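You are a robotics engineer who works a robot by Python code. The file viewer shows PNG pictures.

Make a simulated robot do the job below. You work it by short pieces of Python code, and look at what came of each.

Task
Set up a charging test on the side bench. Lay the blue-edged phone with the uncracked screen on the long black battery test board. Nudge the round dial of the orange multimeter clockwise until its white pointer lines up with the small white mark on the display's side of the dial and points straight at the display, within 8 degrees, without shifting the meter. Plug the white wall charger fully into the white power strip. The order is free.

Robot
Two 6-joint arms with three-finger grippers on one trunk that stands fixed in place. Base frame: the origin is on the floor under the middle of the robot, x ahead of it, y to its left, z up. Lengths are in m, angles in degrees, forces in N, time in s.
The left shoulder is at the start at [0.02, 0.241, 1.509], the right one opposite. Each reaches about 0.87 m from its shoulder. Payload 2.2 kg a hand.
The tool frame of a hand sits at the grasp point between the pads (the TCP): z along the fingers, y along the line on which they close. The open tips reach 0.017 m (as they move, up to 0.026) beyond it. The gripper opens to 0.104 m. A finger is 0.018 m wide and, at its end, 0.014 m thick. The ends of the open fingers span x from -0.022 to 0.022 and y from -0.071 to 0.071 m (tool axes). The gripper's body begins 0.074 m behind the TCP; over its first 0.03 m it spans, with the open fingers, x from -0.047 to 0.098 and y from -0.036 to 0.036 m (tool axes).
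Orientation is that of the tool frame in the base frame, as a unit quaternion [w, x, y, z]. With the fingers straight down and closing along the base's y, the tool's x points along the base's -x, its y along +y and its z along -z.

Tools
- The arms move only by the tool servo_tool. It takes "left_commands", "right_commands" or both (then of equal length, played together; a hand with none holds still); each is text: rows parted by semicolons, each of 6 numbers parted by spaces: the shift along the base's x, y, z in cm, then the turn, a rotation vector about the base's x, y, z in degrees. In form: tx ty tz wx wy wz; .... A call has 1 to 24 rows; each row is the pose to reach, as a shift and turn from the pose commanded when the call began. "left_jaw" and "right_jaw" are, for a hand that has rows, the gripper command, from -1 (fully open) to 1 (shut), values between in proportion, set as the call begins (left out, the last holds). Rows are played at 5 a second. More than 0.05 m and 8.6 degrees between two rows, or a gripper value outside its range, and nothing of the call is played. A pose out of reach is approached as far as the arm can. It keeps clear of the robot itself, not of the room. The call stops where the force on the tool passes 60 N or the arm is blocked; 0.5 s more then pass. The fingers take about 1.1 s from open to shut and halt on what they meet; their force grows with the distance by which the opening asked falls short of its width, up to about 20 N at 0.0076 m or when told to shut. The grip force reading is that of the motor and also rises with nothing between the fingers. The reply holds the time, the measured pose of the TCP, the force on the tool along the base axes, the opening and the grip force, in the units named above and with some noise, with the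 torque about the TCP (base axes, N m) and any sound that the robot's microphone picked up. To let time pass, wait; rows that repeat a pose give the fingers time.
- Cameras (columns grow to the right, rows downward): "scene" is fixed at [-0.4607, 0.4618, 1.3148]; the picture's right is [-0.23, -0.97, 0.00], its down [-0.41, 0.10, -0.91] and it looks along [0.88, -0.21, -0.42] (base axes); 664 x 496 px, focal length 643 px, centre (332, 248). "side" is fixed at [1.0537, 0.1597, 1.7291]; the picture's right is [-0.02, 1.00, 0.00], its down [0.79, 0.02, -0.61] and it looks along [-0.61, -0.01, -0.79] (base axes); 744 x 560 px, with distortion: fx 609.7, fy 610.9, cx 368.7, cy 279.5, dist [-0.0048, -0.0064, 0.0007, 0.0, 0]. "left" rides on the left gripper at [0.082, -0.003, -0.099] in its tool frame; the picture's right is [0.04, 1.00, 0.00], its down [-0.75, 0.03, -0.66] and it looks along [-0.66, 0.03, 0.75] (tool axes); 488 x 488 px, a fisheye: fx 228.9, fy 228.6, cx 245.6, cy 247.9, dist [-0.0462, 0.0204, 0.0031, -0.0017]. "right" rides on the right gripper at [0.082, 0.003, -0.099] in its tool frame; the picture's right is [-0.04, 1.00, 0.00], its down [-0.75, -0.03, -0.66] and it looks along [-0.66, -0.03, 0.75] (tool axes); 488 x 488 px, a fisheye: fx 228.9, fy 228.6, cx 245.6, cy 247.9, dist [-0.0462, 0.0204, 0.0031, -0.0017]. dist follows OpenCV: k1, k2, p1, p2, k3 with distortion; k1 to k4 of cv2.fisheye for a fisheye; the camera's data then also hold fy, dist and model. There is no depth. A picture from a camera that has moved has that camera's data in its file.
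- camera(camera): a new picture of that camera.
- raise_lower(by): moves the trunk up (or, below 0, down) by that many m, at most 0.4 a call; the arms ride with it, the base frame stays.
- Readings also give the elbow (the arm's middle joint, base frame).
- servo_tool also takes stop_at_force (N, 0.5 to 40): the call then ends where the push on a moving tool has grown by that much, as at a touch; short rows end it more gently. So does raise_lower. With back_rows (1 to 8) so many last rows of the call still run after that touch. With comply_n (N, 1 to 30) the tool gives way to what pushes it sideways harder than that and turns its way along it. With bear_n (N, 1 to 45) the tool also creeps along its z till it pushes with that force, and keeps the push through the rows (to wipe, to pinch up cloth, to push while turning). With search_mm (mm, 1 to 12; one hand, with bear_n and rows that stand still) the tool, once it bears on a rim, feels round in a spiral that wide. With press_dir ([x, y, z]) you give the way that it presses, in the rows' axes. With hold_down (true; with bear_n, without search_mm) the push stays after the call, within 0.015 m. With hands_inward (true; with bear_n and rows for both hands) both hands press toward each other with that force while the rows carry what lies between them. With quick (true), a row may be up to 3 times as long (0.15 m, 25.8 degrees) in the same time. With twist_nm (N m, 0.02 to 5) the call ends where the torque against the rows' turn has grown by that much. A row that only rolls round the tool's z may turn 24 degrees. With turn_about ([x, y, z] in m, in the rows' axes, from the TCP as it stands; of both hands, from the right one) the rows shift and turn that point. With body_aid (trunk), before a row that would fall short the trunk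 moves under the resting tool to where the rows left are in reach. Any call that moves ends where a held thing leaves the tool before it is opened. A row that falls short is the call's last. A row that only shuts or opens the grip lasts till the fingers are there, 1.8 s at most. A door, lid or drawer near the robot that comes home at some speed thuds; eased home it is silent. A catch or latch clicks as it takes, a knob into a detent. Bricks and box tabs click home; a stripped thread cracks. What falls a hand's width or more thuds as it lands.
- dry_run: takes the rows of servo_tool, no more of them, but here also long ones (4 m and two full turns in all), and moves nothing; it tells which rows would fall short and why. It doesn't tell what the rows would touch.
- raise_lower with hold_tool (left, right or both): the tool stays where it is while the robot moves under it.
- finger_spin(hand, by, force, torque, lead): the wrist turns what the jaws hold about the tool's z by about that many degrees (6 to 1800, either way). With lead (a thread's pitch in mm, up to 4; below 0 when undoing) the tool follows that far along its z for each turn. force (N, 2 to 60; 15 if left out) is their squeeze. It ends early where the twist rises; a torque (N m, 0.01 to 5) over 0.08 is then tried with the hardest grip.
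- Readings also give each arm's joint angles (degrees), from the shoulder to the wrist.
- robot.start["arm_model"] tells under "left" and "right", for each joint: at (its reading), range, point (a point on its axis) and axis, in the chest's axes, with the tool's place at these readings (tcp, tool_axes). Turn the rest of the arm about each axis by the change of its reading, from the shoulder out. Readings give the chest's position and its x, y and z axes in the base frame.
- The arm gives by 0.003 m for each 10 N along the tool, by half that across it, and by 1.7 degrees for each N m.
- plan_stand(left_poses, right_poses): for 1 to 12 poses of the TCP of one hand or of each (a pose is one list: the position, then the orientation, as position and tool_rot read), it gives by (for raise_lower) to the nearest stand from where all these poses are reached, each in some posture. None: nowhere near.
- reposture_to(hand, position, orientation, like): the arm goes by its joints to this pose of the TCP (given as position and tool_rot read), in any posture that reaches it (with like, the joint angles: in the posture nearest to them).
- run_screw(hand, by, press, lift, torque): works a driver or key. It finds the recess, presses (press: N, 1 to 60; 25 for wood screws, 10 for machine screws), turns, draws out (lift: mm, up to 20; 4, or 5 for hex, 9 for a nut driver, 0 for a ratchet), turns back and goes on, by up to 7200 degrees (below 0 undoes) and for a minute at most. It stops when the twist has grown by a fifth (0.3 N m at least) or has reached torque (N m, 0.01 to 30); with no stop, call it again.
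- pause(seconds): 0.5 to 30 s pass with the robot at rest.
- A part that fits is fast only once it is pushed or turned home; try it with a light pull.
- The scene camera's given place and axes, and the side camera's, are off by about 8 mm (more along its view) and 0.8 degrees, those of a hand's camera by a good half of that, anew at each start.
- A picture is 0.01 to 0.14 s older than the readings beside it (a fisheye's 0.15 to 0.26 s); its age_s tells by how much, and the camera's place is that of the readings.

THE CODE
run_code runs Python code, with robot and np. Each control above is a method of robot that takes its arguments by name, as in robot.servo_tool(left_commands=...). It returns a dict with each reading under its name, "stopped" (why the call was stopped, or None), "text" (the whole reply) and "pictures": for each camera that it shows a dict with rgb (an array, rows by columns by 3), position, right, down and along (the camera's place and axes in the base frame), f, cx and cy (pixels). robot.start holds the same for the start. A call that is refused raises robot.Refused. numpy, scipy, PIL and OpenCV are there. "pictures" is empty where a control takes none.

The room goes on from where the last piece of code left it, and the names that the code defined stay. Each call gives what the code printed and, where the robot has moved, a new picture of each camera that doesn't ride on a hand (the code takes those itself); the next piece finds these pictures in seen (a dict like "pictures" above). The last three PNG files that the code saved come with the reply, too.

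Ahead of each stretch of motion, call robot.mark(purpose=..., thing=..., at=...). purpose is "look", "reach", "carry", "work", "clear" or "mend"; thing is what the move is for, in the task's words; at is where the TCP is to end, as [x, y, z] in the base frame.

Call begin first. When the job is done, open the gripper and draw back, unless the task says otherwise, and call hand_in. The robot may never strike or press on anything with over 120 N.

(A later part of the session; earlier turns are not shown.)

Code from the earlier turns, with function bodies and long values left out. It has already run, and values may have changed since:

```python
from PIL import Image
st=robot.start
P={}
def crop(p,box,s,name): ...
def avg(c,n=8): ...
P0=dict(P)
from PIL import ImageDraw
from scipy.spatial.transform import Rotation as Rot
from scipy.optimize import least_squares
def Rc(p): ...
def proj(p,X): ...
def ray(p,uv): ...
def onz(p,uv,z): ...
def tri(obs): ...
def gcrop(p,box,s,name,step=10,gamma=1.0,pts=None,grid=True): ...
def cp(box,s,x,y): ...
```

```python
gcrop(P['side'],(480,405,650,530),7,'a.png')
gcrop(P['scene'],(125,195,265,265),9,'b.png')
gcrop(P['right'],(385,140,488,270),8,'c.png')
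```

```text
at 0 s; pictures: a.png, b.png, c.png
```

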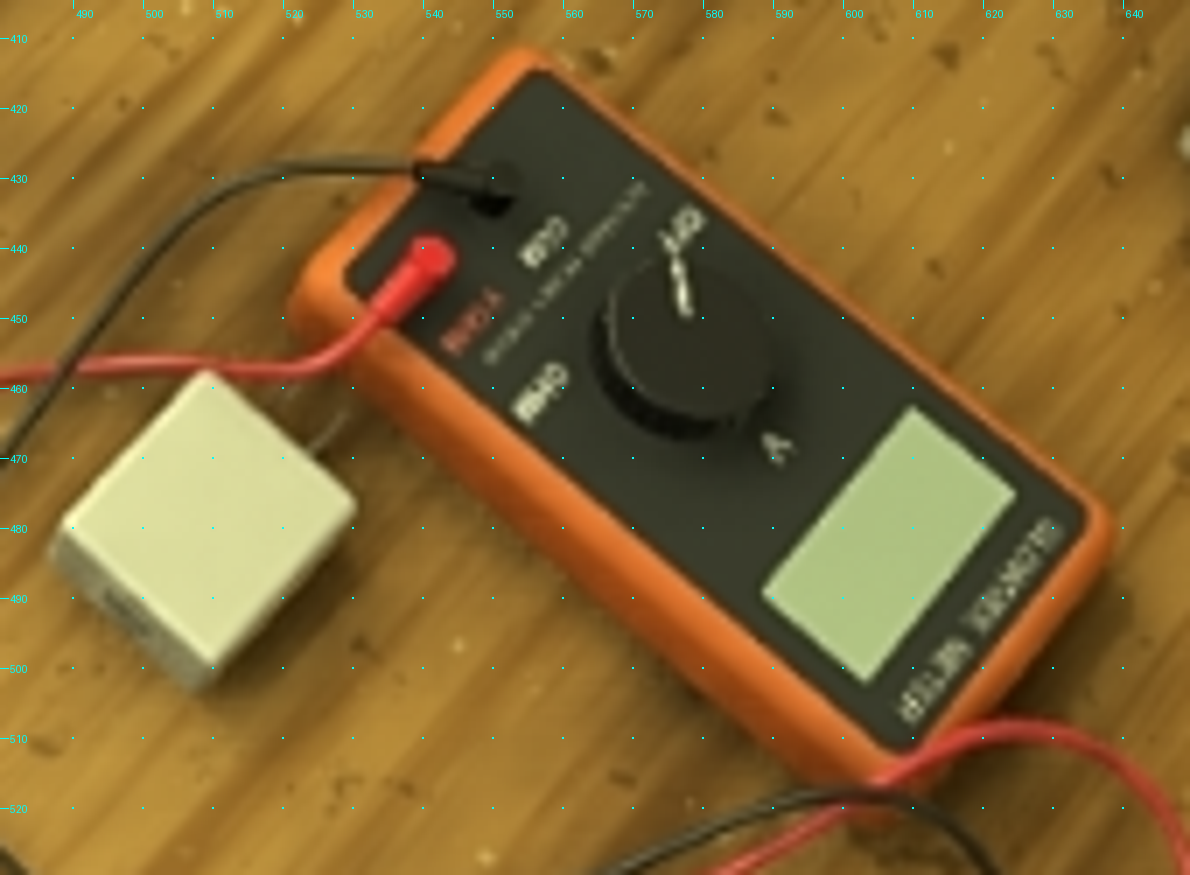

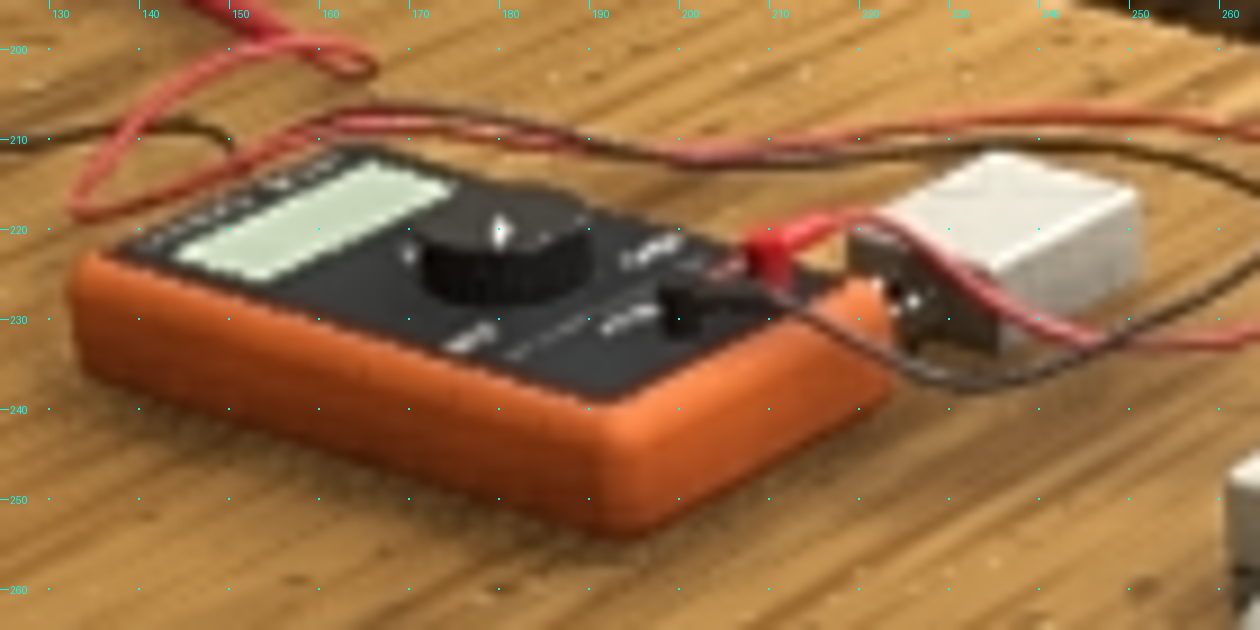

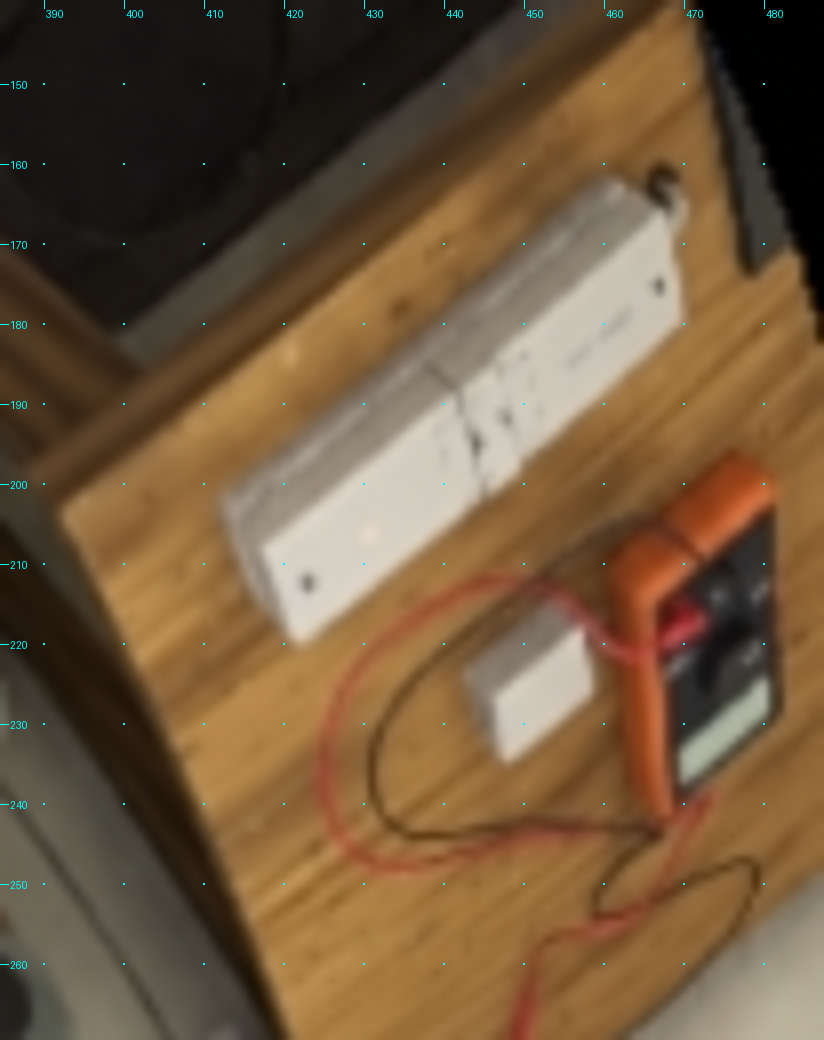

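```python
S1=lambda x,y:cp((365,345),6,x,y); C1=lambda x,y:cp((180,190),7,x,y); L1=lambda x,y:cp((130,140),6,x,y); R1=lambda x,y:cp((385,140),8,x,y)
S2=lambda x,y:cp((480,405),7,x,y); C2=lambda x,y:cp((125,195),9,x,y)
S3=lambda x,y:cp((535,235),8,x,y); C3=lambda x,y:cp((5,310),6,x,y); L3=lambda x,y:cp((245,75),7,x,y)
S4=lambda x,y:cp((440,290),8,x,y)
OBS={
'screwA':{'side':S1(609,167),'scene':C1(670,404),'left':L1(177,607),'right':R1(659,286)},
'screwB':{'side':S1(163,586),'scene':C1(1045,172),'right':R1(308,582)},
'slot1':{'side':S1(412,352),'scene':C1(853,294),'right':R1(506,417)},
'slot2':{'side':S1(376,385),'scene':C1(884,274),'right':R1(476,443)},
'st1':{'side':S1(568,93),'scene':C1(724,449),'left':L1(135,543),'right':R1(665,208)},
'st2':{'side':S1(700,202),'scene':C1(568,404),'left':L1(251,627),'right':R1(684,320)},
'st3':{'side':S1(199,682),'scene':C1(990,143),'right':R1(300,645)},
'st4':{'side':S1(67,554),'scene':C1(1143,183),'right':R1(262,545)},
'ch1':{'side':S2(205,367),'scene':C2(1000,271),'left':L1(388,860),'right':R1(583,622)},
'ch2':{'side':S2(359,505),'left':L1(466,912),'right':R1(595,692)},
'ch3':{'side':S2(209,664),'scene':C2(997,150),'left':L1(391,959),'right':R1(506,765)},
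'ch4':{'side':S2(60,523),'scene':C2(1140,191),'left':L1(319,910),'right':R1(492,695)},
'd1':{'side':S2(913,406),'scene':C2(260,281),'left':L1(765,903)},
'd2':{'side':S2(1017,494),'scene':C2(172,258),'left':L1(806,934)},
'd3':{'side':S2(865,683),'scene':C2(372,161),'left':L1(702,995)},
'd4':{'side':S2(762,592),'scene':C2(457,186),'left':L1(660,964)},
'b1':{'side':S3(89,331),'scene':C3(1029,235),'left':L3(55,293)},
'b2':{'side':S3(305,595),'scene':C3(866,76),'left':L3(197,620)},
'b3':{'side':S3(935,330),'scene':C3(65,362),'left':L3(879,411)},
'b4':{'side':S3(712,87),'scene':C3(193,568),'left':L3(798,85)},
'gold':{'side':S3(781,181),'scene':C3(164,461),'left':L3(817,224)},
'p1':{'side':S4(322,112),'scene':C1(600,835),'left':L1(250,120)},
'p2':{'side':S4(843,513),'scene':C1(92,662),'left':L1(618,427)},
'p3':{'side':S4(648,705),'scene':C1(288,545),'left':L1(466,552)},
'p4':{'side':S4(125,285),'scene':C1(781,696),'left':L1(118,283)},
'dial':{'side':S2(691,338),'scene':C2(505,218)},
'ptr_in':{'side':S2(686,315),'scene':C2(502,218)},
'ptr_out':{'side':S2(676,260),'scene':C2(501,247)},
'V':{'side':S2(776,447),'scene':C2(409,255),'left':L1(686,917)},
}
for k,o in OBS.items():
    X,e=tri([(P0[c],uv) for c,uv in o.items()]); print(k,X,e*1000)
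def adj(p,d):
    q=dict(p); R=Rc(p); q['position']=p['position']+R.T@d[:3]
    R2=Rot.from_rotvec(d[3:]).as_matrix().T@R
    q['right'],q['down'],q['along']=R2; return q
cams=['side','scene','left','right']
sig={'side':[.005,.005,.008]+[np.radians(.5)]*3,'scene':[.005,.005,.008]+[np.radians(.5)]*3,'left':[.003,.003,.004]+[np.radians(.3)]*3,'right':[.003,.003,.004]+[np.radians(.3)]*3}
names=list(OBS)
X0=np.array([tri([(P0[c],uv) for c,uv in OBS[k].items()])[0] for k in names])
def res(x):
    D=x[:24].reshape(4,6); X=x[24:].reshape(-1,3); Q={c:adj(P0[c],D[i]) for i,c in enumerate(cams)}
    r=[(D[i]/sig[c]) for i,c in enumerate(cams)]
    for k,Xk in zip(names,X):
        for c,uv in OBS[k].items(): r.append((proj(Q[c],Xk)[0]-uv)/0.5)
    return np.concatenate(r)
s=least_squares(res,np.r_[np.zeros(24),X0.ravel()],loss='soft_l1',x_scale=0.01)
D=s.x[:24].reshape(4,6); W=dict(zip(names,s.x[24:].reshape(-1,3)))
print(D[:,:3]*1000,np.degrees(D[:,3:]),np.sqrt(np.mean(s.fun**2)))
for k in names: print(k,W[k])
```

```text
screwA [0.5444 0.3135 0.8381] [7.4522 9.2425 5.5269 4.4814]
screwB [0.6708 0.1906 0.8387] [6.6255 7.6017 8.3015]
slot1 [0.6034 0.2577 0.838 ] [7.0112 7.327  7.1967]
slot2 [0.6138 0.2474 0.8382] [6.4887 7.3244 7.0242]
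st1 [0.5191 0.3038 0.8365] [8.1291 9.574  6.43   4.7765]
st2 [0.5539 0.3381 0.8364] [7.3793 8.9877 5.2657 4.425 ]
st3 [0.6956 0.2003 0.8381] [7.0714 8.3529 8.856 ]
st4 [0.661  0.1655 0.8364] [6.8242 7.6178 9.0765]
ch1 [0.6835 0.3697 0.8271] [7.389  9.73   4.5502 6.7655]
ch2 [0.7128 0.398  0.8243] [6.1119 1.6102 6.6766]
ch3 [0.7494 0.3629 0.8289] [6.8709 9.9428 4.2371 6.8292]
ch4 [0.7193 0.3346 0.8272] [ 6.9777 10.8629  4.3983  7.6137]
d1 [0.6965 0.5213 0.8351] [5.9205 9.6132 6.028 ]
d2 [0.7156 0.5397 0.835 ] [6.143  8.9951 5.0572]
d3 [0.7576 0.4979 0.8375] [6.1599 8.5719 4.4394]
d4 [0.7385 0.4799 0.8365] [5.5669 9.4143 5.8207]
b1 [0.3121 0.4896 0.8072] [8.1919 9.65   7.7334]
b2 [0.3913 0.5275 0.8079] [7.4297 9.3517 6.2728]
b3 [0.3079 0.6951 0.8092] [9.1445 9.2615 5.9658]
b4 [0.2301 0.6578 0.8081] [8.0822 7.9013 6.3724]
gold [0.2636 0.6672 0.8112] [8.5304 8.9452 5.8655]
p1 [0.3858 0.3545 0.8114] [6.5568 9.3031 7.5334]
p2 [0.4912 0.4601 0.8103] [6.6174 9.4515 6.8715]
p3 [0.5412 0.4099 0.8116] [5.4592 9.2326 6.5485]
p4 [0.4367 0.3051 0.8129] [5.8463 9.2623 7.5619]
dial [0.6916 0.4703 0.8526] [6.0793 6.0793]
ptr_in [0.6871 0.4702 0.8542] [6.697 6.697]
ptr_out [0.6742 0.4708 0.853 ] [6.7473 6.7473]
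V [0.7064 0.4901 0.8347] [5.9917 9.6018 5.4616]
[[ 1.2967 -5.2097  2.9438]
 [ 4.2654 -1.8932 -0.1081]
 [ 2.2256  0.4019  8.3434]
 [-1.162  -0.0337 -0.5239]] [[ 0.0617  0.3186  0.1073]
 [-0.702   0.0309 -0.1774]
 [ 0.1394  0.1956  0.1916]
 [-0.2602 -0.1483 -0.1519]] 0.4462280093885092
screwA [0.5414 0.3165 0.8331]
screwB [0.6658 0.1918 0.8326]
slot1 [0.5984 0.2592 0.8321]
slot2 [0.6085 0.2489 0.8324]
st1 [0.5165 0.307  0.8313]
st2 [0.5509 0.341  0.8314]
st3 [0.6908 0.2012 0.8319]
st4 [0.6563 0.1667 0.8303]
ch1 [0.6809 0.3723 0.8215]
ch2 [0.7114 0.4021 0.8222]
ch3 [0.7465 0.3654 0.8228]
ch4 [0.7165 0.3372 0.8215]
d1 [0.6903 0.5237 0.8301]
d2 [0.7093 0.542  0.8297]
d3 [0.7506 0.5003 0.8313]
d4 [0.7318 0.4826 0.8308]
b1 [0.3094 0.4924 0.8046]
b2 [0.388  0.5301 0.8052]
b3 [0.3064 0.6978 0.806 ]
b4 [0.2286 0.6604 0.8047]
gold [0.2622 0.6702 0.8079]
p1 [0.3816 0.3579 0.8081]
p2 [0.4863 0.4626 0.8072]
p3 [0.5354 0.4131 0.8079]
p4 [0.4317 0.3088 0.8092]
dial [0.6816 0.4732 0.8436]
ptr_in [0.6771 0.473  0.8453]
ptr_out [0.6641 0.4736 0.8442]
V [0.6998 0.4927 0.8293]
at 0 s; pictures: none, as the robot has not moved
```

```python
Q0={c:adj(P0[c],D[i]) for i,c in enumerate(cams)}
AM=robot.start['arm_model']
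def fk(q,side='left',pts=False):
    m=AM[side]; R=np.eye(3); t=np.zeros(3); out=[]
    for i in range(7):
        p=np.array(m['point'][i]); a=np.array(m['axis'][i]); out.append(R@p+t)
        if np.linalg.norm(a)<.5: continue
        Ri=Rot.from_rotvec(a/np.linalg.norm(a)*np.radians(q[i]-m['at'][i])).as_matrix()
        t=t+R@(p-Ri@p); R=R@Ri
    T=R@np.array(m['tcp'])+t; A=R@np.array(m['tool_axes']).T
    return (T,A,np.array(out)) if pts else (T,A)
def ik(pos,R,h,q0,side='left'):
    m=AM[side]; idx=[0,1,3,4,5,6]; lo=np.array([m['range'][i][0] for i in idx]); hi=np.array([m['range'][i][1] for i in idx])
    tgt=np.array(pos)-np.array([0,-0.0007,h])
    def f(x):
        q=np.zeros(7); q[idx]=x; T,A=fk(q,side)
        return np.r_[(T-tgt)*1000,np.degrees(Rot.from_matrix(A@R.T).as_rotvec())*3]
    s=least_squares(f,np.clip(np.array(q0,float)[idx],lo+.1,hi-.1),bounds=(lo,hi))
    q=np.zeros(7); q[idx]=s.x; return q,np.linalg.norm(s.fun)
def quat(R):
    x,y,z,w=Rot.from_matrix(R).as_quat(); return [float(w),float(x),float(y),float(z)]
def mat(q): return Rot.from_quat([q[1],q[2],q[3],q[0]]).as_matrix()
def az(a): return np.array([np.cos(np.radians(a)),np.sin(np.radians(a)),0])
UP=np.array([0,0,1.])
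def rv(v): return Rot.from_rotvec(np.radians(np.array(v,float))).as_matrix()
def Rdown(yaz,tilt=0,taz=0):
    y=az(yaz); z=-UP; R=np.stack([np.cross(y,z),y,z],1)
    return rv(np.cross(z,az(taz))*tilt)@R
for nm,pos,yaz,taz in [('dial',[.681,.474,.858],90,19),('charger',[.717,.366,.83],225,10)]:
    for t in [0,8,10,12,14,16,18,20,25]:
        r=robot.plan_stand(left_poses=[list(pos)+quat(Rdown(yaz,t,taz))])
        print(nm,t,r['text'] if isinstance(r,dict) else r)
gcrop(P0['side'],(0,300,400,560),3,'a.png',step=20)
gcrop(P0['scene'],(340,0,664,300),3.5,'b.png',step=20)
gcrop(P0['scene'],(80,0,240,190),6,'c.png',step=10)
```

```text
dial 0 by: None
dial 8 by: -0.5
dial 10 by: -0.5
dial 12 by: -0.5
dial 14 by: -0.5
dial 16 by: -0.5
dial 18 by: -0.5
dial 20 by: -0.5
dial 25 by: -0.5
charger 0 by: None
charger 8 by: -0.5
charger 10 by: -0.5
charger 12 by: -0.5
charger 14 by: -0.5
charger 16 by: -0.5
charger 18 by: -0.5
charger 20 by: -0.5
charger 25 by: -0.5
at 0 s; pictures: scene, side, a.png, b.png, c.png
```

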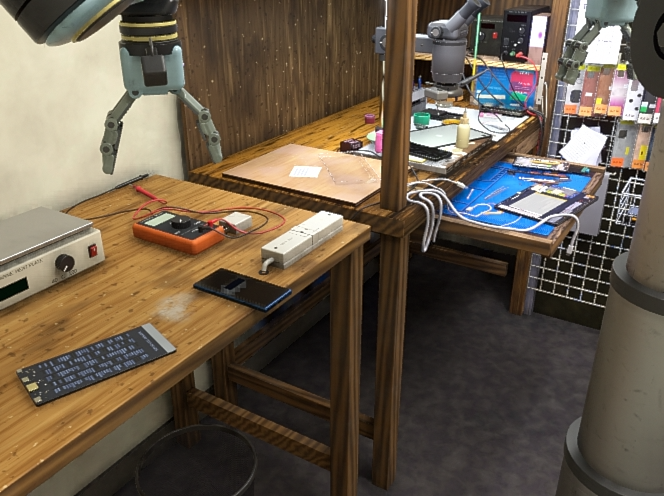

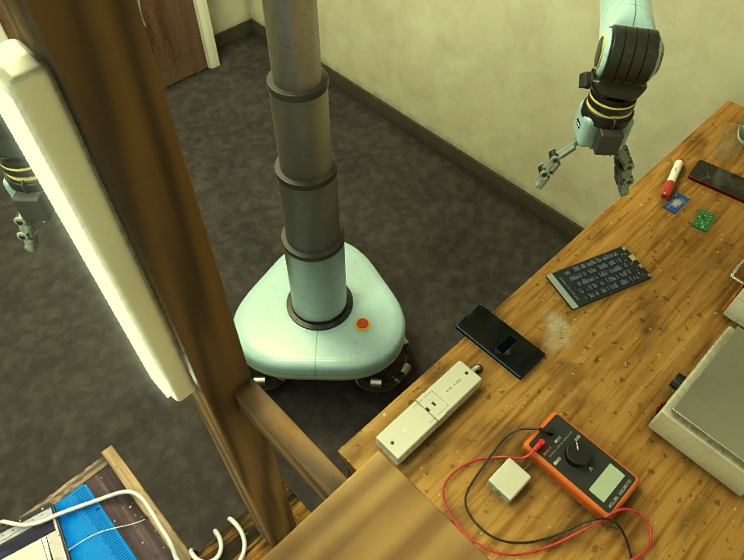

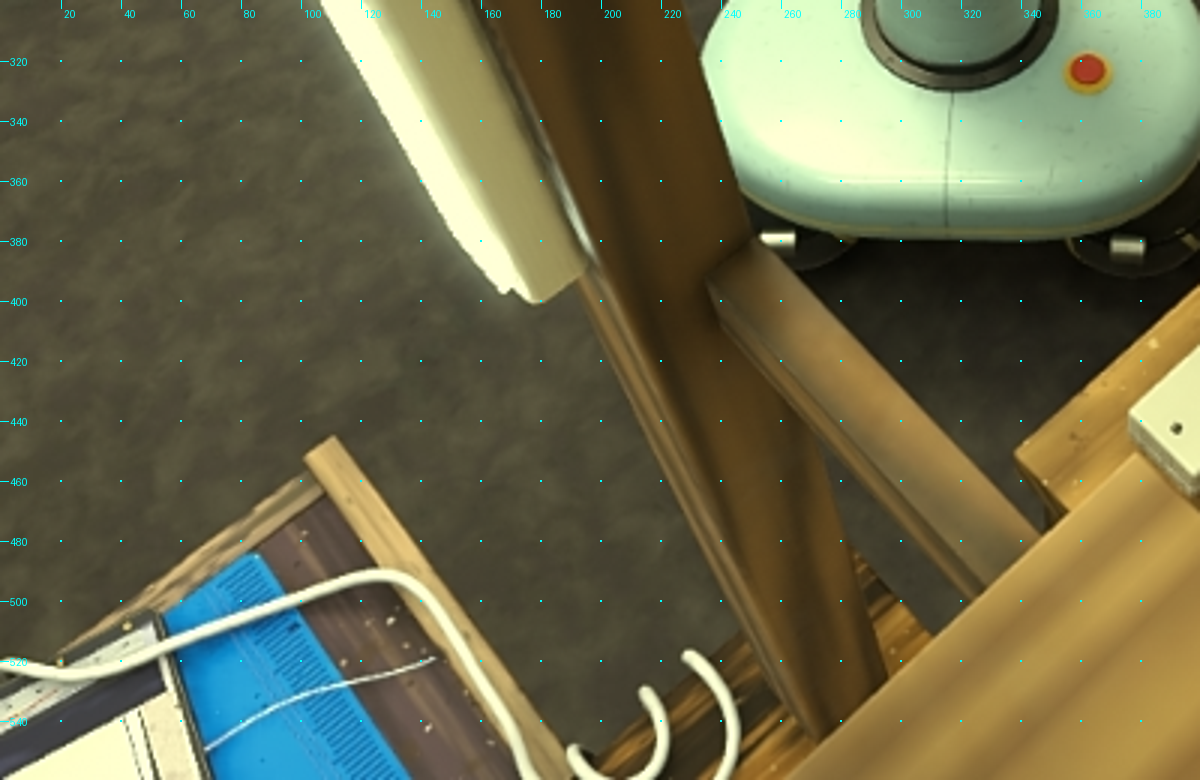

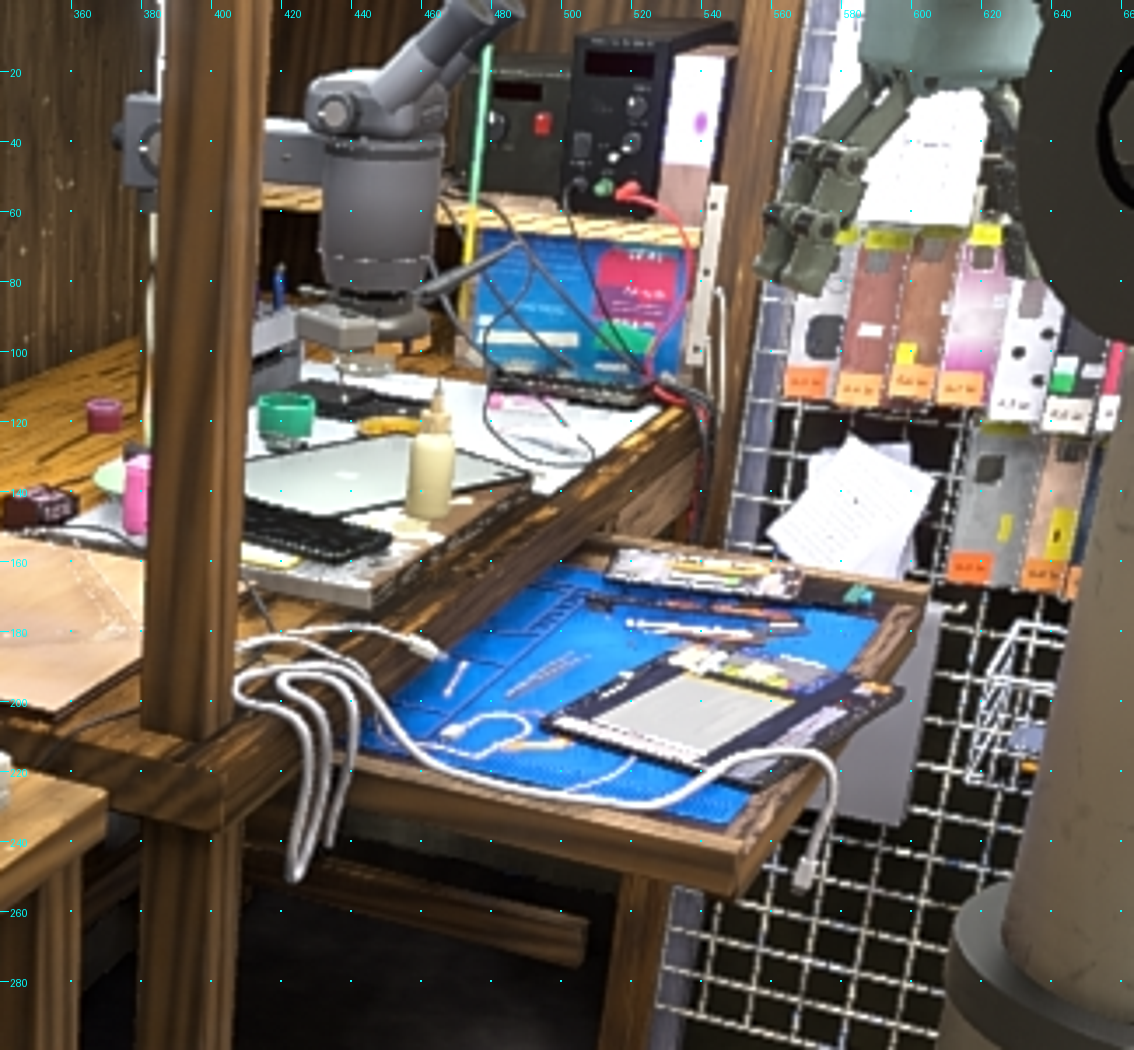

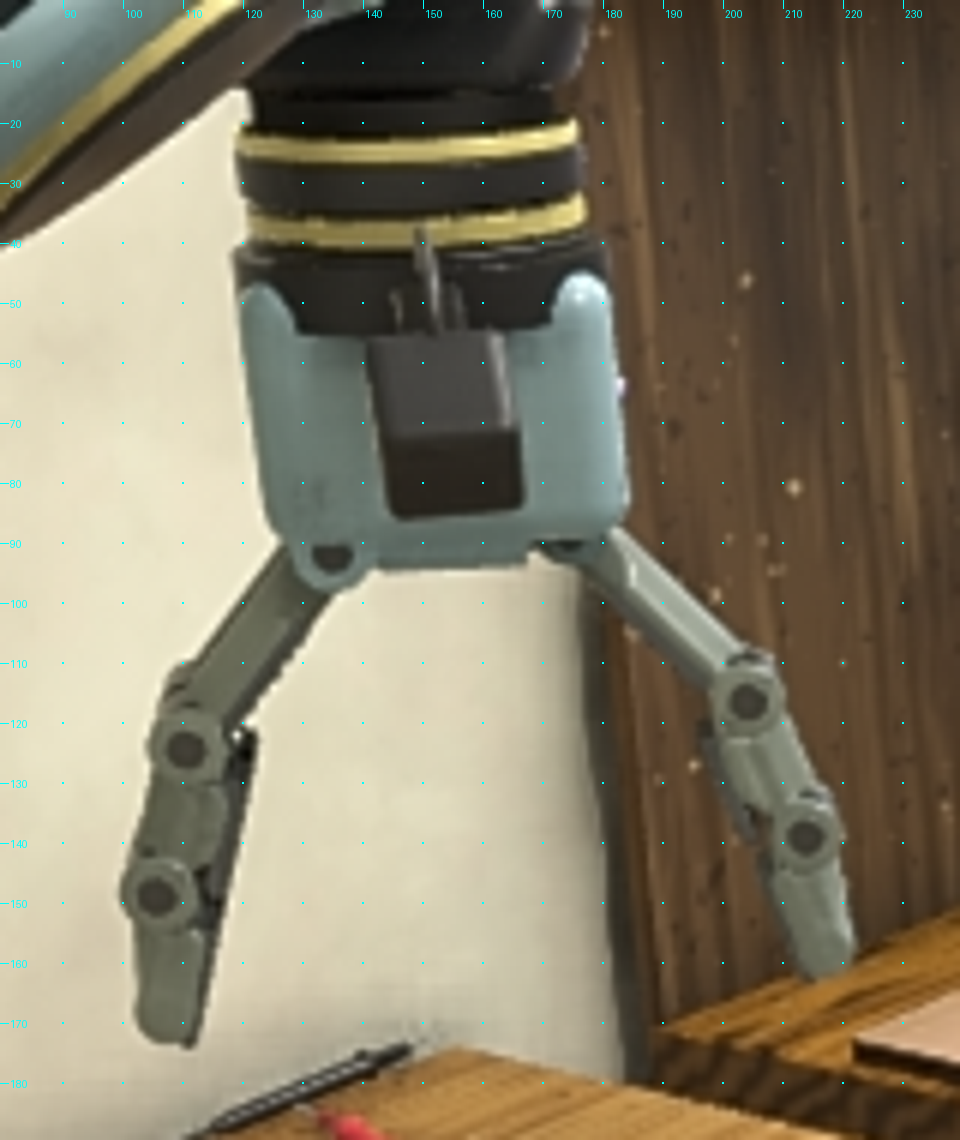

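```python
S5=lambda x,y:cp((0,300),3,x,y); C5=lambda x,y:cp((340,0),3.5,x,y); R5=lambda x,y:cp((0,0),2,x,y)
print('drawer corner',tri([(Q0['side'],S5(334,436)),(Q0['scene'],C5(738,852)),(Q0['right'],R5(462,346))]))
print('cable end',tri([(Q0['scene'],C5(802,885)),(Q0['right'],R5(374,414))]))
print('cable bend',tri([(Q0['scene'],C5(830,775)),(Q0['right'],R5(360,440))]))
print('drawer far corner',onz(Q0['scene'],C5(928,587),0.72))
print('bench corner',tri([(Q0['side'],S5(1014,453)),(Q0['scene'],C5(108,793)),(Q0['right'],R1(58,512))]))
print('post foot',tri([(Q0['side'],S5(886,676)),(Q0['scene'],C5(198,742))]))
print('main corner',onz(Q0['scene'],C5(222,772),0.8))
for uv in [(400,396),(465,336),(535,282),(577,235),(729,101)]: print('edge',onz(Q0['side'],uv,.8))
print('hotplate',tri([(Q0['side'],(649,425)),(Q0['scene'],(100,229))]), onz(Q0['scene'],(105,260),.81))
# finger geometry
C6=lambda x,y:cp((80,0),6,x,y)
def onplane(p,uv,X,n):
    o,d=ray(p,uv); n=np.array(n,float); return o+d*((np.array(X)-o)@n)/(d@n)
T0=np.array(st['left_position'])
for nm,uv,x in [('j1',(333,556),-.026),('j2',(185,748),-.023),('j3',(157,896),-.023),('tip in',(194,1047),-.022),('tip out',(137,1030),-.022),('pad top',(258,735),-.022),('t j2',(748,701),-.01),('t j3',(806,836),-.01),('t tip',(812,981),-.009),('t tipo',(857,955),-.009)]:
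    print(nm,(onplane(Q0['scene'],C6(*uv),T0+[x,0,0],[1,0,0])-T0)*1000)
qL=st['left_joint angles']
for nm,pos,yaz,taz in [('dial',[.681,.474,.858],90,19),('charger',[.717,.366,.83],225,10)]:
    for t in [8,10,12,14,16,18,20,25]:
        print(nm,t,[ (h,round(ik(pos,Rdown(yaz,t,taz),h,[80,15,0,30,0,-90,0])[1],1)) for h in [1.0,1.05,1.1,1.15,1.2,1.25]], ik(pos,Rdown(yaz,t,taz),1.1,[80,15,0,30,0,-90,0])[0].round())
```

```text
drawer corner (array([ 0.6338, -0.2849,  0.7309]), array([0.0038, 0.0029, 0.0052]))
cable end (array([ 0.7724, -0.4343,  0.6289]), array([0.0004, 0.0004]))
cable bend (array([ 0.7606, -0.4323,  0.7172]), array([0.0007, 0.0007]))
drawer far corner [ 1.0895 -0.7311  0.72  ]
bench corner (array([0.6672, 0.1061, 0.7979]), array([0.001 , 0.0002, 0.0009]))
post foot (array([0.7713, 0.0321, 0.7779]), array([0.0157, 0.0157]))
main corner [0.6768 0.034  0.8   ]
edge [0.5701 0.2074 0.8   ]
edge [0.4483 0.3262 0.8   ]
edge [0.3221 0.471  0.8   ]
edge [0.198  0.5756 0.8   ]
edge [-0.2675  1.0484  0.8   ]
hotplate (array([0.6363, 0.6012, 0.8512]), array([0.0108, 0.0108])) [0.6051 0.6069 0.81  ]
j1 [-26.      23.5781  78.5737]
j2 [-23.      55.7438  42.599 ]
j3 [-23.      65.0398  13.6966]
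tip in [-22.      62.5686 -17.9422]
tip out [-22.      72.8068 -13.5887]
pad top [-22.      42.0525  44.0971]
t j2 [-10.     -52.2223  42.5421]
t j3 [-10.     -61.6435  13.9502]
t tip [ -9.     -60.5802 -17.4248]
t tipo [ -9.     -70.2766 -12.458 ]
dial 8 [(1.0, np.float64(8.0)), (1.05, np.float64(6.0)), (1.1, np.float64(6.4)), (1.15, np.float64(9.2)), (1.2, np.float64(14.5)), (1.25, np.float64(22.5))] [ 82.  20.   0.  11.   3. -83. -19.]
dial 10 [(1.0, np.float64(3.3)), (1.05, np.float64(1.3)), (1.1, np.float64(1.8)), (1.15, np.float64(4.6)), (1.2, np.float64(10.0)), (1.25, np.float64(18.1))] [ 82.  20.   0.  11.   3. -82. -19.]
dial 12 [(1.0, np.float64(0.0)), (1.05, np.float64(0.0)), (1.1, np.float64(0.0)), (1.15, np.float64(0.1)), (1.2, np.float64(5.5)), (1.25, np.float64(13.7))] [ 75.  20.   0.  24.   5. -87. -18.]
dial 14 [(1.0, np.float64(0.0)), (1.05, np.float64(0.0)), (1.1, np.float64(0.0)), (1.15, np.float64(0.0)), (1.2, np.float64(1.1)), (1.25, np.float64(9.4))] [ 70.  20.   0.  32.   7. -89. -18.]
dial 16 [(1.0, np.float64(0.0)), (1.05, np.float64(0.0)), (1.1, np.float64(0.0)), (1.15, np.float64(0.0)), (1.2, np.float64(0.0)), (1.25, np.float64(5.1))] [ 67.  21.   0.  38.   8. -90. -17.]
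dial 18 [(1.0, np.float64(0.0)), (1.05, np.float64(0.0)), (1.1, np.float64(0.0)), (1.15, np.float64(0.0)), (1.2, np.float64(0.0)), (1.25, np.float64(0.8))] [ 64.  21.   0.  42.   8. -90. -16.]
dial 20 [(1.0, np.float64(0.0)), (1.05, np.float64(0.0)), (1.1, np.float64(0.0)), (1.15, np.float64(0.0)), (1.2, np.float64(0.0)), (1.25, np.float64(0.0))] [ 62.  21.   0.  47.   9. -90. -16.]
dial 25 [(1.0, np.float64(0.0)), (1.05, np.float64(0.0)), (1.1, np.float64(0.0)), (1.15, np.float64(0.0)), (1.2, np.float64(0.0)), (1.25, np.float64(0.0))] [ 57.  22.   0.  55.  10. -88. -14.]
charger 8 [(1.0, np.float64(11.1)), (1.05, np.float64(10.4)), (1.1, np.float64(12.2)), (1.15, np.float64(16.4)), (1.2, np.float64(23.3)), (1.25, np.float64(32.9))] [ 79.  10.   0.  11.   2. -79. 125.]
charger 10 [(1.0, np.float64(6.4)), (1.05, np.float64(5.8)), (1.1, np.float64(7.6)), (1.15, np.float64(11.9)), (1.2, np.float64(18.9)), (1.25, np.float64(28.6))] [ 79.  10.   0.  11.   2. -78. 125.]
charger 12 [(1.0, np.float64(1.8)), (1.05, np.float64(1.2)), (1.1, np.float64(3.1)), (1.15, np.float64(7.4)), (1.2, np.float64(14.5)), (1.25, np.float64(24.3))] [ 79.  10.   0.  11.   2. -77. 125.]
charger 14 [(1.0, np.float64(0.0)), (1.05, np.float64(0.0)), (1.1, np.float64(0.0)), (1.15, np.float64(3.0)), (1.2, np.float64(10.1)), (1.25, np.float64(20.1))] [ 74.  10.   0.  20.   3. -81. 125.]
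charger 16 [(1.0, np.float64(0.0)), (1.05, np.float64(0.0)), (1.1, np.float64(0.0)), (1.15, np.float64(0.0)), (1.2, np.float64(5.7)), (1.25, np.float64(16.0))] [ 70.  11.   0.  30.   4. -84. 126.]
charger 18 [(1.0, np.float64(0.0)), (1.05, np.float64(0.0)), (1.1, np.float64(0.0)), (1.15, np.float64(0.0)), (1.2, np.float64(1.4)), (1.25, np.float64(11.8))] [ 66.  11.   0.  36.   4. -85. 126.]
charger 20 [(1.0, np.float64(0.0)), (1.05, np.float64(0.0)), (1.1, np.float64(0.0)), (1.15, np.float64(0.0)), (1.2, np.float64(0.0)), (1.25, np.float64(7.7))] [ 64.  11.   0.  41.   4. -85. 126.]
charger 25 [(1.0, np.float64(0.0)), (1.05, np.float64(0.0)), (1.1, np.float64(0.0)), (1.15, np.float64(0.0)), (1.2, np.float64(0.0)), (1.25, np.float64(0.0))] [ 58.  11.   0.  50.   5. -84. 127.]
at 0 s; pictures: none, as the robot has not moved
```

```python
from scipy.interpolate import CubicSpline, PchipInterpolator
def state(n=6):
    rs=[robot.camera(camera='left') for _ in range(n)]
    return rs
rs=state(4)
print(rs[0].keys()); print(rs[0]['text'])
for r in rs: print(r.get('left_position'),r.get('left_tool_rot'),r['pictures']['left']['position'],r['pictures']['left']['along'])
ph=np.mean([W[k] for k in ['p1','p2','p3','p4']],0); bd=np.mean([W[k] for k in ['b1','b2','b3','b4']],0)
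print(ph,bd)
for h in [1.15,1.2,1.25,1.3,1.35,1.4]:
    for nm,pos,y in [('ph',[.459,.386,.826],135),('ph up',[.459,.386,.9],135),('bd',[.309,.593,.83],206),('bd up',[.309,.593,.92],206)]:
        q,e=ik(pos,Rdown(y),h,qL); print(h,nm,q.round(),round(e,1),(fk(q,pts=True)[2][3]+[0,0,h]).round(3))
```

```text
dict_keys(['stopped', 'text', 'taken', 'pictures'])
taken
None None [0.2555 0.4762 1.1784] [ 0.6555  0.0248 -0.7547]
None None [0.2555 0.4762 1.1784] [ 0.6555  0.0248 -0.7547]
None None [0.2555 0.4762 1.1784] [ 0.6555  0.0248 -0.7547]
None None [0.2555 0.4762 1.1784] [ 0.6555  0.0248 -0.7547]
[0.4587 0.3856 0.8081] [0.3081 0.5952 0.8051]
1.15 ph [  21.   32.    0.  102.   37. -115.   53.] 20.8 [0.153 0.421 0.888]
1.15 ph up [  24.   41.    0.  108.   52. -115.   62.] 39.3 [0.151 0.466 0.925]
1.15 bd [-19.  90.   0.  94.  89. -77. 120.] 25.5 [0.048 0.584 1.14 ]
1.15 bd up [ -4.  90.   0.  93.  91. -96. 119.] 36.8 [0.05  0.584 1.148]
1.2 ph [  21.   26.    0.   96.   27. -115.   48.] 3.6 [0.159 0.389 0.922]
1.2 ph up [  22.   35.    0.  104.   42. -115.   56.] 27.5 [0.151 0.436 0.949]
1.2 bd [-28.  90.   0.  94.  88. -65. 120.] 12.5 [0.046 0.584 1.186]
1.2 bd up [-12.  90.   0.  93.  90. -86. 119.] 32.4 [0.049 0.584 1.194]
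1.25 ph [  19.   23.    0.   90.   23. -109.   45.] 0.0 [0.15  0.375 0.961]
1.25 ph up [  21.   28.    0.   99.   32. -115.   50.] 12.4 [0.155 0.404 0.979]
1.25 bd [-23.  78.   0.  92.  77. -67. 118.] 0.0 [0.019 0.576 1.171]
1.25 bd up [-21.  90.   0.  94.  89. -75. 120.] 23.3 [0.048 0.584 1.24 ]
1.3 ph [  17.   21.    0.   84.   20. -101.   43.] 0.0 [0.143 0.364 1.003]
1.3 ph up [  20.   24.    0.   93.   24. -113.   46.] 0.0 [0.156 0.381 1.016]
1.3 bd [-14.  63.   0.  86.  64. -74. 112.] 0.0 [0.011 0.547 1.143]
1.3 bd up [-29.  90.   0.  94.  88. -63. 120.] 9.3 [0.046 0.584 1.285]
1.35 ph [ 17.  19.   0.  76.  18. -93.  40.] 0.0 [0.143 0.352 1.048]
1.35 ph up [  18.   22.    0.   87.   22. -105.   44.] 0.0 [0.146 0.369 1.057]
1.35 bd [ -9.  54.   0.  78.  56. -74. 106.] 0.0 [0.018 0.518 1.145]
1.35 bd up [-21.  74.   0.  91.  73. -70. 117.] 0.0 [0.014 0.571 1.25 ]
1.4 ph [ 18.  17.   0.  66.  16. -85.  38.] 0.0 [0.15  0.341 1.097]
1.4 ph up [ 17.  20.   0.  80.  19. -97.  42.] 0.0 [0.142 0.358 1.1  ]
1.4 bd [ -4.  46.   0.  68.  50. -71. 100.] 0.0 [0.033 0.489 1.162]
1.4 bd up [-13.  61.   0.  85.  62. -74. 111.] 0.0 [0.011 0.541 1.232]
at 0 s; pictures: none, as the robot has not moved
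```

```python
class G: pass
g=G(); g.p=np.array(st['left_position']); g.R=mat(st['left_tool_rot']); g.h=st['chest position'][2]; g.q=st['left_joint angles']; g.last=st
def jaw(w): return float(np.clip(1-2*w/0.104,-1,1))
def path(wps,v=0.15,w=45,nmin=2,start=None):
    """smooth rows through waypoints [(p,R)]; v m/s, w deg/s mean speeds"""
    p0,R0=start if start else (g.p,g.R)
    ps=np.array([p0]+[np.array(a,float) for a,_ in wps]); Rs=[R0]+[b for _,b in wps]
    d=[max(np.linalg.norm(ps[i+1]-ps[i])/v,np.degrees(Rot.from_matrix(Rs[i+1]@Rs[i].T).magnitude())/w,1e-3) for i in range(len(wps))]
    t=np.r_[0,np.cumsum(d)]; n=max(nmin,int(np.ceil(t[-1]*5)))
    from scipy.spatial.transform import Slerp
    fp=PchipInterpolator(t,ps); fr=Slerp(t,Rot.from_matrix(Rs))
    s=np.arange(1,n+1)/n; s=np.clip((0.45*s+0.55*(3*s**2-2*s**3))*t[-1],0,t[-1])
    return [(fp(x),fr(x).as_matrix()) for x in s]
def rows(poses,start=None):
    p0,R0=start if start else (g.p,g.R)
    return '; '.join(' '.join('%.3f'%x for x in np.r_[(np.array(p)-p0)*100,np.degrees(Rot.from_matrix(R@R0.T).as_rotvec())]) for p,R in poses)
def show(r):
    g.last=r; g.q=r['left_joint angles']; g.h=r['chest position'][2]
    g.mp=np.array(r['left_position']); g.mR=mat(r['left_tool_rot'])
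    print('stopped:',r['stopped'],'t',r['time_s'],'pos',r['left_position'],'err mm',((g.mp-g.p)*1000).round(1),'deg',np.degrees(Rot.from_matrix(g.mR@g.R.T).as_rotvec()).round(2))
    print(' F',r['left_contact_force'],'M',r['left_moment'],'gap',r['left_finger_gap'],'grip',r['left_grasp_force'],'q',g.q,'h',g.h)
    known=('time_s','left_','right_','trunk','chest')
    for l in r['text'].split('\n'):
        if not l.startswith(known): print('  >',l)
def sync(): g.p=g.mp.copy(); g.R=g.mR.copy()
def go(poses,j=None,**kw):
    a=dict(left_commands=rows(poses),**kw)
    if j is not None: a['left_jaw']=j
    r=robot.servo_tool(**a)
    g.p,g.R=np.array(poses[-1][0],float),poses[-1][1]
    show(r)
    if r['stopped']: sync()
    return r
def dry(poses): print(robot.dry_run(left_commands=rows(poses))['text'])
HV={}
def snap(name,n=6):
    p=avg('left',n); p['tp']=g.mp.copy(); p['tR']=g.mR.copy(); p['gap']=g.last['left_finger_gap']; HV[name]=p; return p
P0['left']['tp']=np.array(st['left_position']); P0['left']['tR']=mat(st['left_tool_rot']); HV['start']=P0['left']
ps=path([([.459,.386,1.02],Rdown(135))])
dry(ps)
robot.mark(purpose='reach',thing='blue-edged phone',at=[.459,.386,.826])
r=go(ps,jaw(.088))
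snap('ph_hi')
r=robot.raise_lower(by=-0.13); g.p=g.p+[0,0,-.13]; show(r)
snap('ph_lo')
gcrop(HV['ph_hi'],(0,0,488,488),2.2,'a.png',step=20,grid=False)
gcrop(HV['ph_lo'],(0,0,488,488),2.2,'b.png',step=20,grid=False)
```

```text
every row is in reach
Traceback (most recent call last):
  File "code10", line 43, in <module>
    r=go(ps,jaw(.088))
  File "code10", line 30, in go
    r=robot.servo_tool(**a)
Refused: row 3 steps farther than a row can; nothing moved
at 0 s; pictures: scene, side
```

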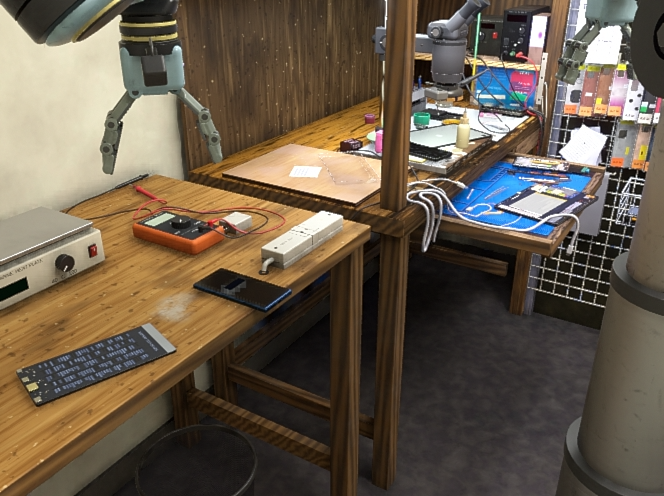

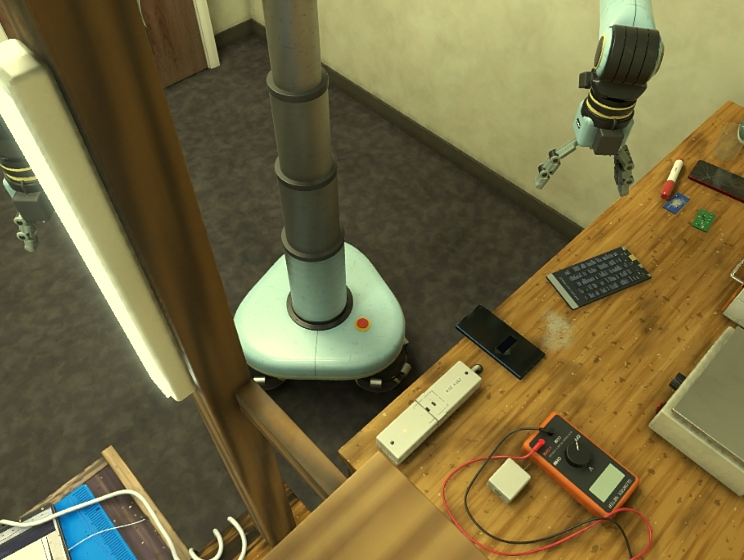

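```python
path.__defaults__=(0.14,32,2,None)
ps=path([([.459,.386,1.02],Rdown(135))])
robot.mark(purpose='reach',thing='blue-edged phone',at=[.459,.386,.826])
r=go(ps,jaw(.088))
snap('ph_hi')
r=robot.raise_lower(by=-0.13); g.p=g.p+[0,0,-.13]; show(r)
snap('ph_lo')
gcrop(HV['ph_hi'],(0,0,488,488),2.2,'a.png',step=20,grid=False)
gcrop(HV['ph_lo'],(0,0,488,488),2.2,'b.png',step=20,grid=False)
```

```text
stopped: None t 2.2 pos [0.4613, 0.3871, 1.0195] err mm [ 2.3  1.1 -0.5] deg [ 0.34  0.39 -0.08]
 F [-0.3, -0.2, -0.1] M [0.01, -0.04, 0.04] gap 0.088 grip 0.0 q [17.3, 20.2, 0.0, 81.4, 19.1, -99.4, 41.9] h 1.5088
  > left joints allow a turn about the tool's z of: [210.0, -130.0]
stopped: None t 4.4 pos [0.4598, 0.386, 0.892] err mm [0.8 0.  2. ] deg [ 0.36  0.03 -0.08]
 F [0.1, 0.4, 0.7] M [0.0, 0.02, -0.01] gap 0.088 grip 0.1 q [17.2, 20.4, 0.0, 82.3, 19.4, -99.6, 42.0] h 1.3793
at 4 s; pictures: scene, side, a.png, b.png
```

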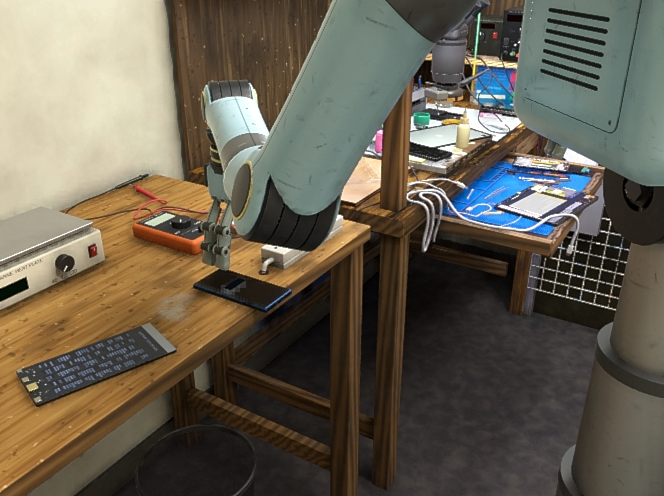

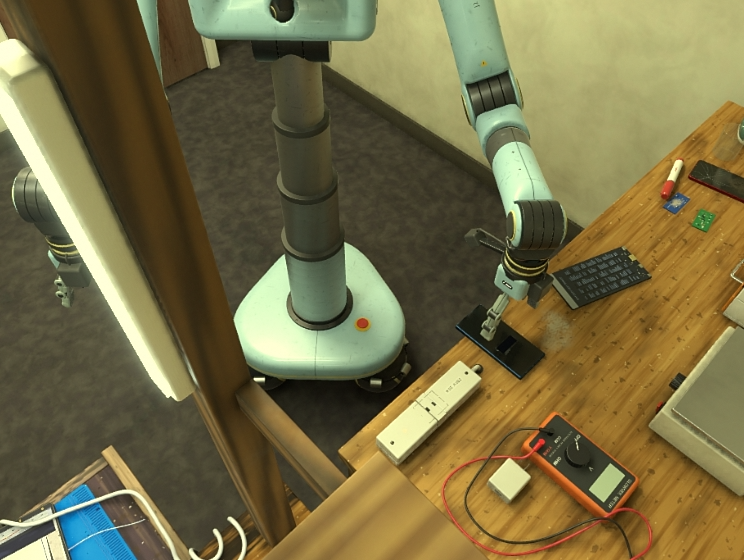

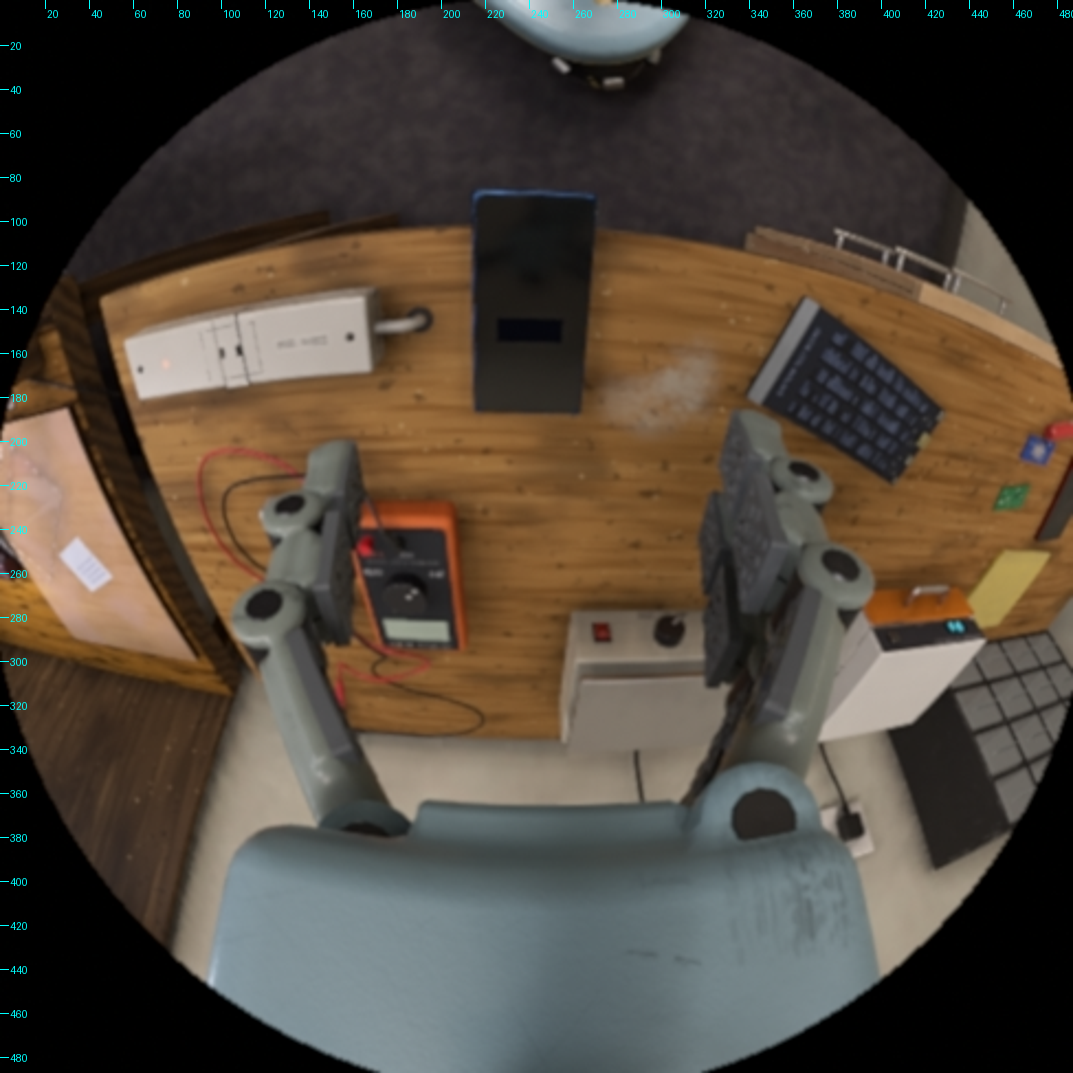

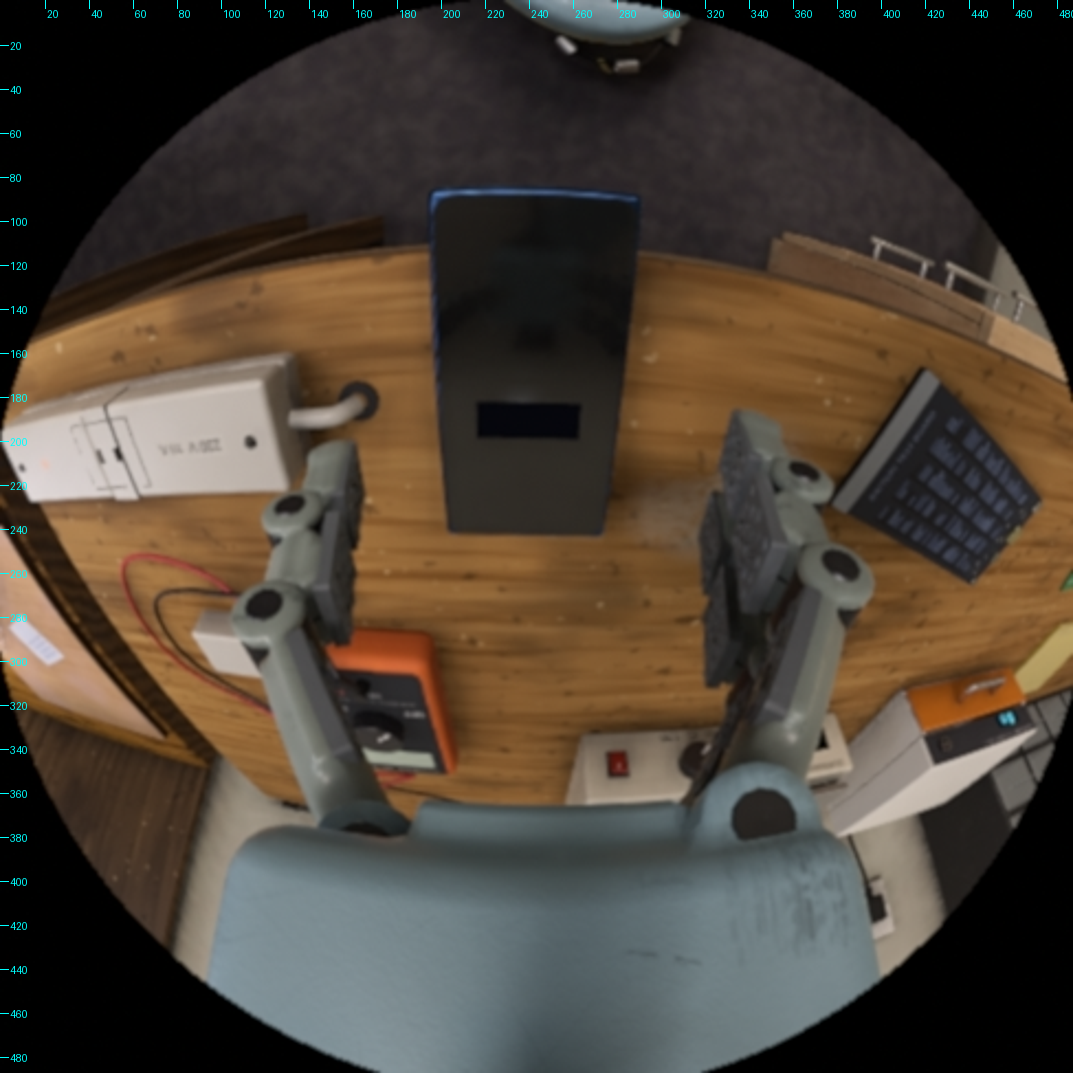

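```python
def pp(name,keys): 
    return proj(adj(HV[name],D[2]),[W[k] for k in keys])
gcrop(HV['ph_hi'],(45,75,285,200),5.5,'a.png',gamma=.8,grid=False)
gcrop(HV['ph_lo'],(0,70,300,255),4.5,'b.png',gamma=.8,grid=False)
a=crop(HV['ph_hi'],(330,120,440,230),6,'t.png'); b=crop(HV['ph_lo'],(370,160,480,270),6,'t.png'); c=crop(HV['ph_hi'],(130,210,240,320),6,'t.png'); d=crop(HV['ph_lo'],(120,260,230,370),6,'t.png')
def tile(ims,cols,name):
    w=max(i.width for i in ims); h=max(i.height for i in ims); im=Image.new('RGB',(w*cols,h*((len(ims)+cols-1)//cols)))
    for k,i in enumerate(ims): im.paste(i,(w*(k%cols),h*(k//cols)))
    im.save(name)
import os
os.remove('t.png')
tile([a,b,c,d],2,'c.png')
```

```text
at 4 s; pictures: a.png, b.png, c.png
```

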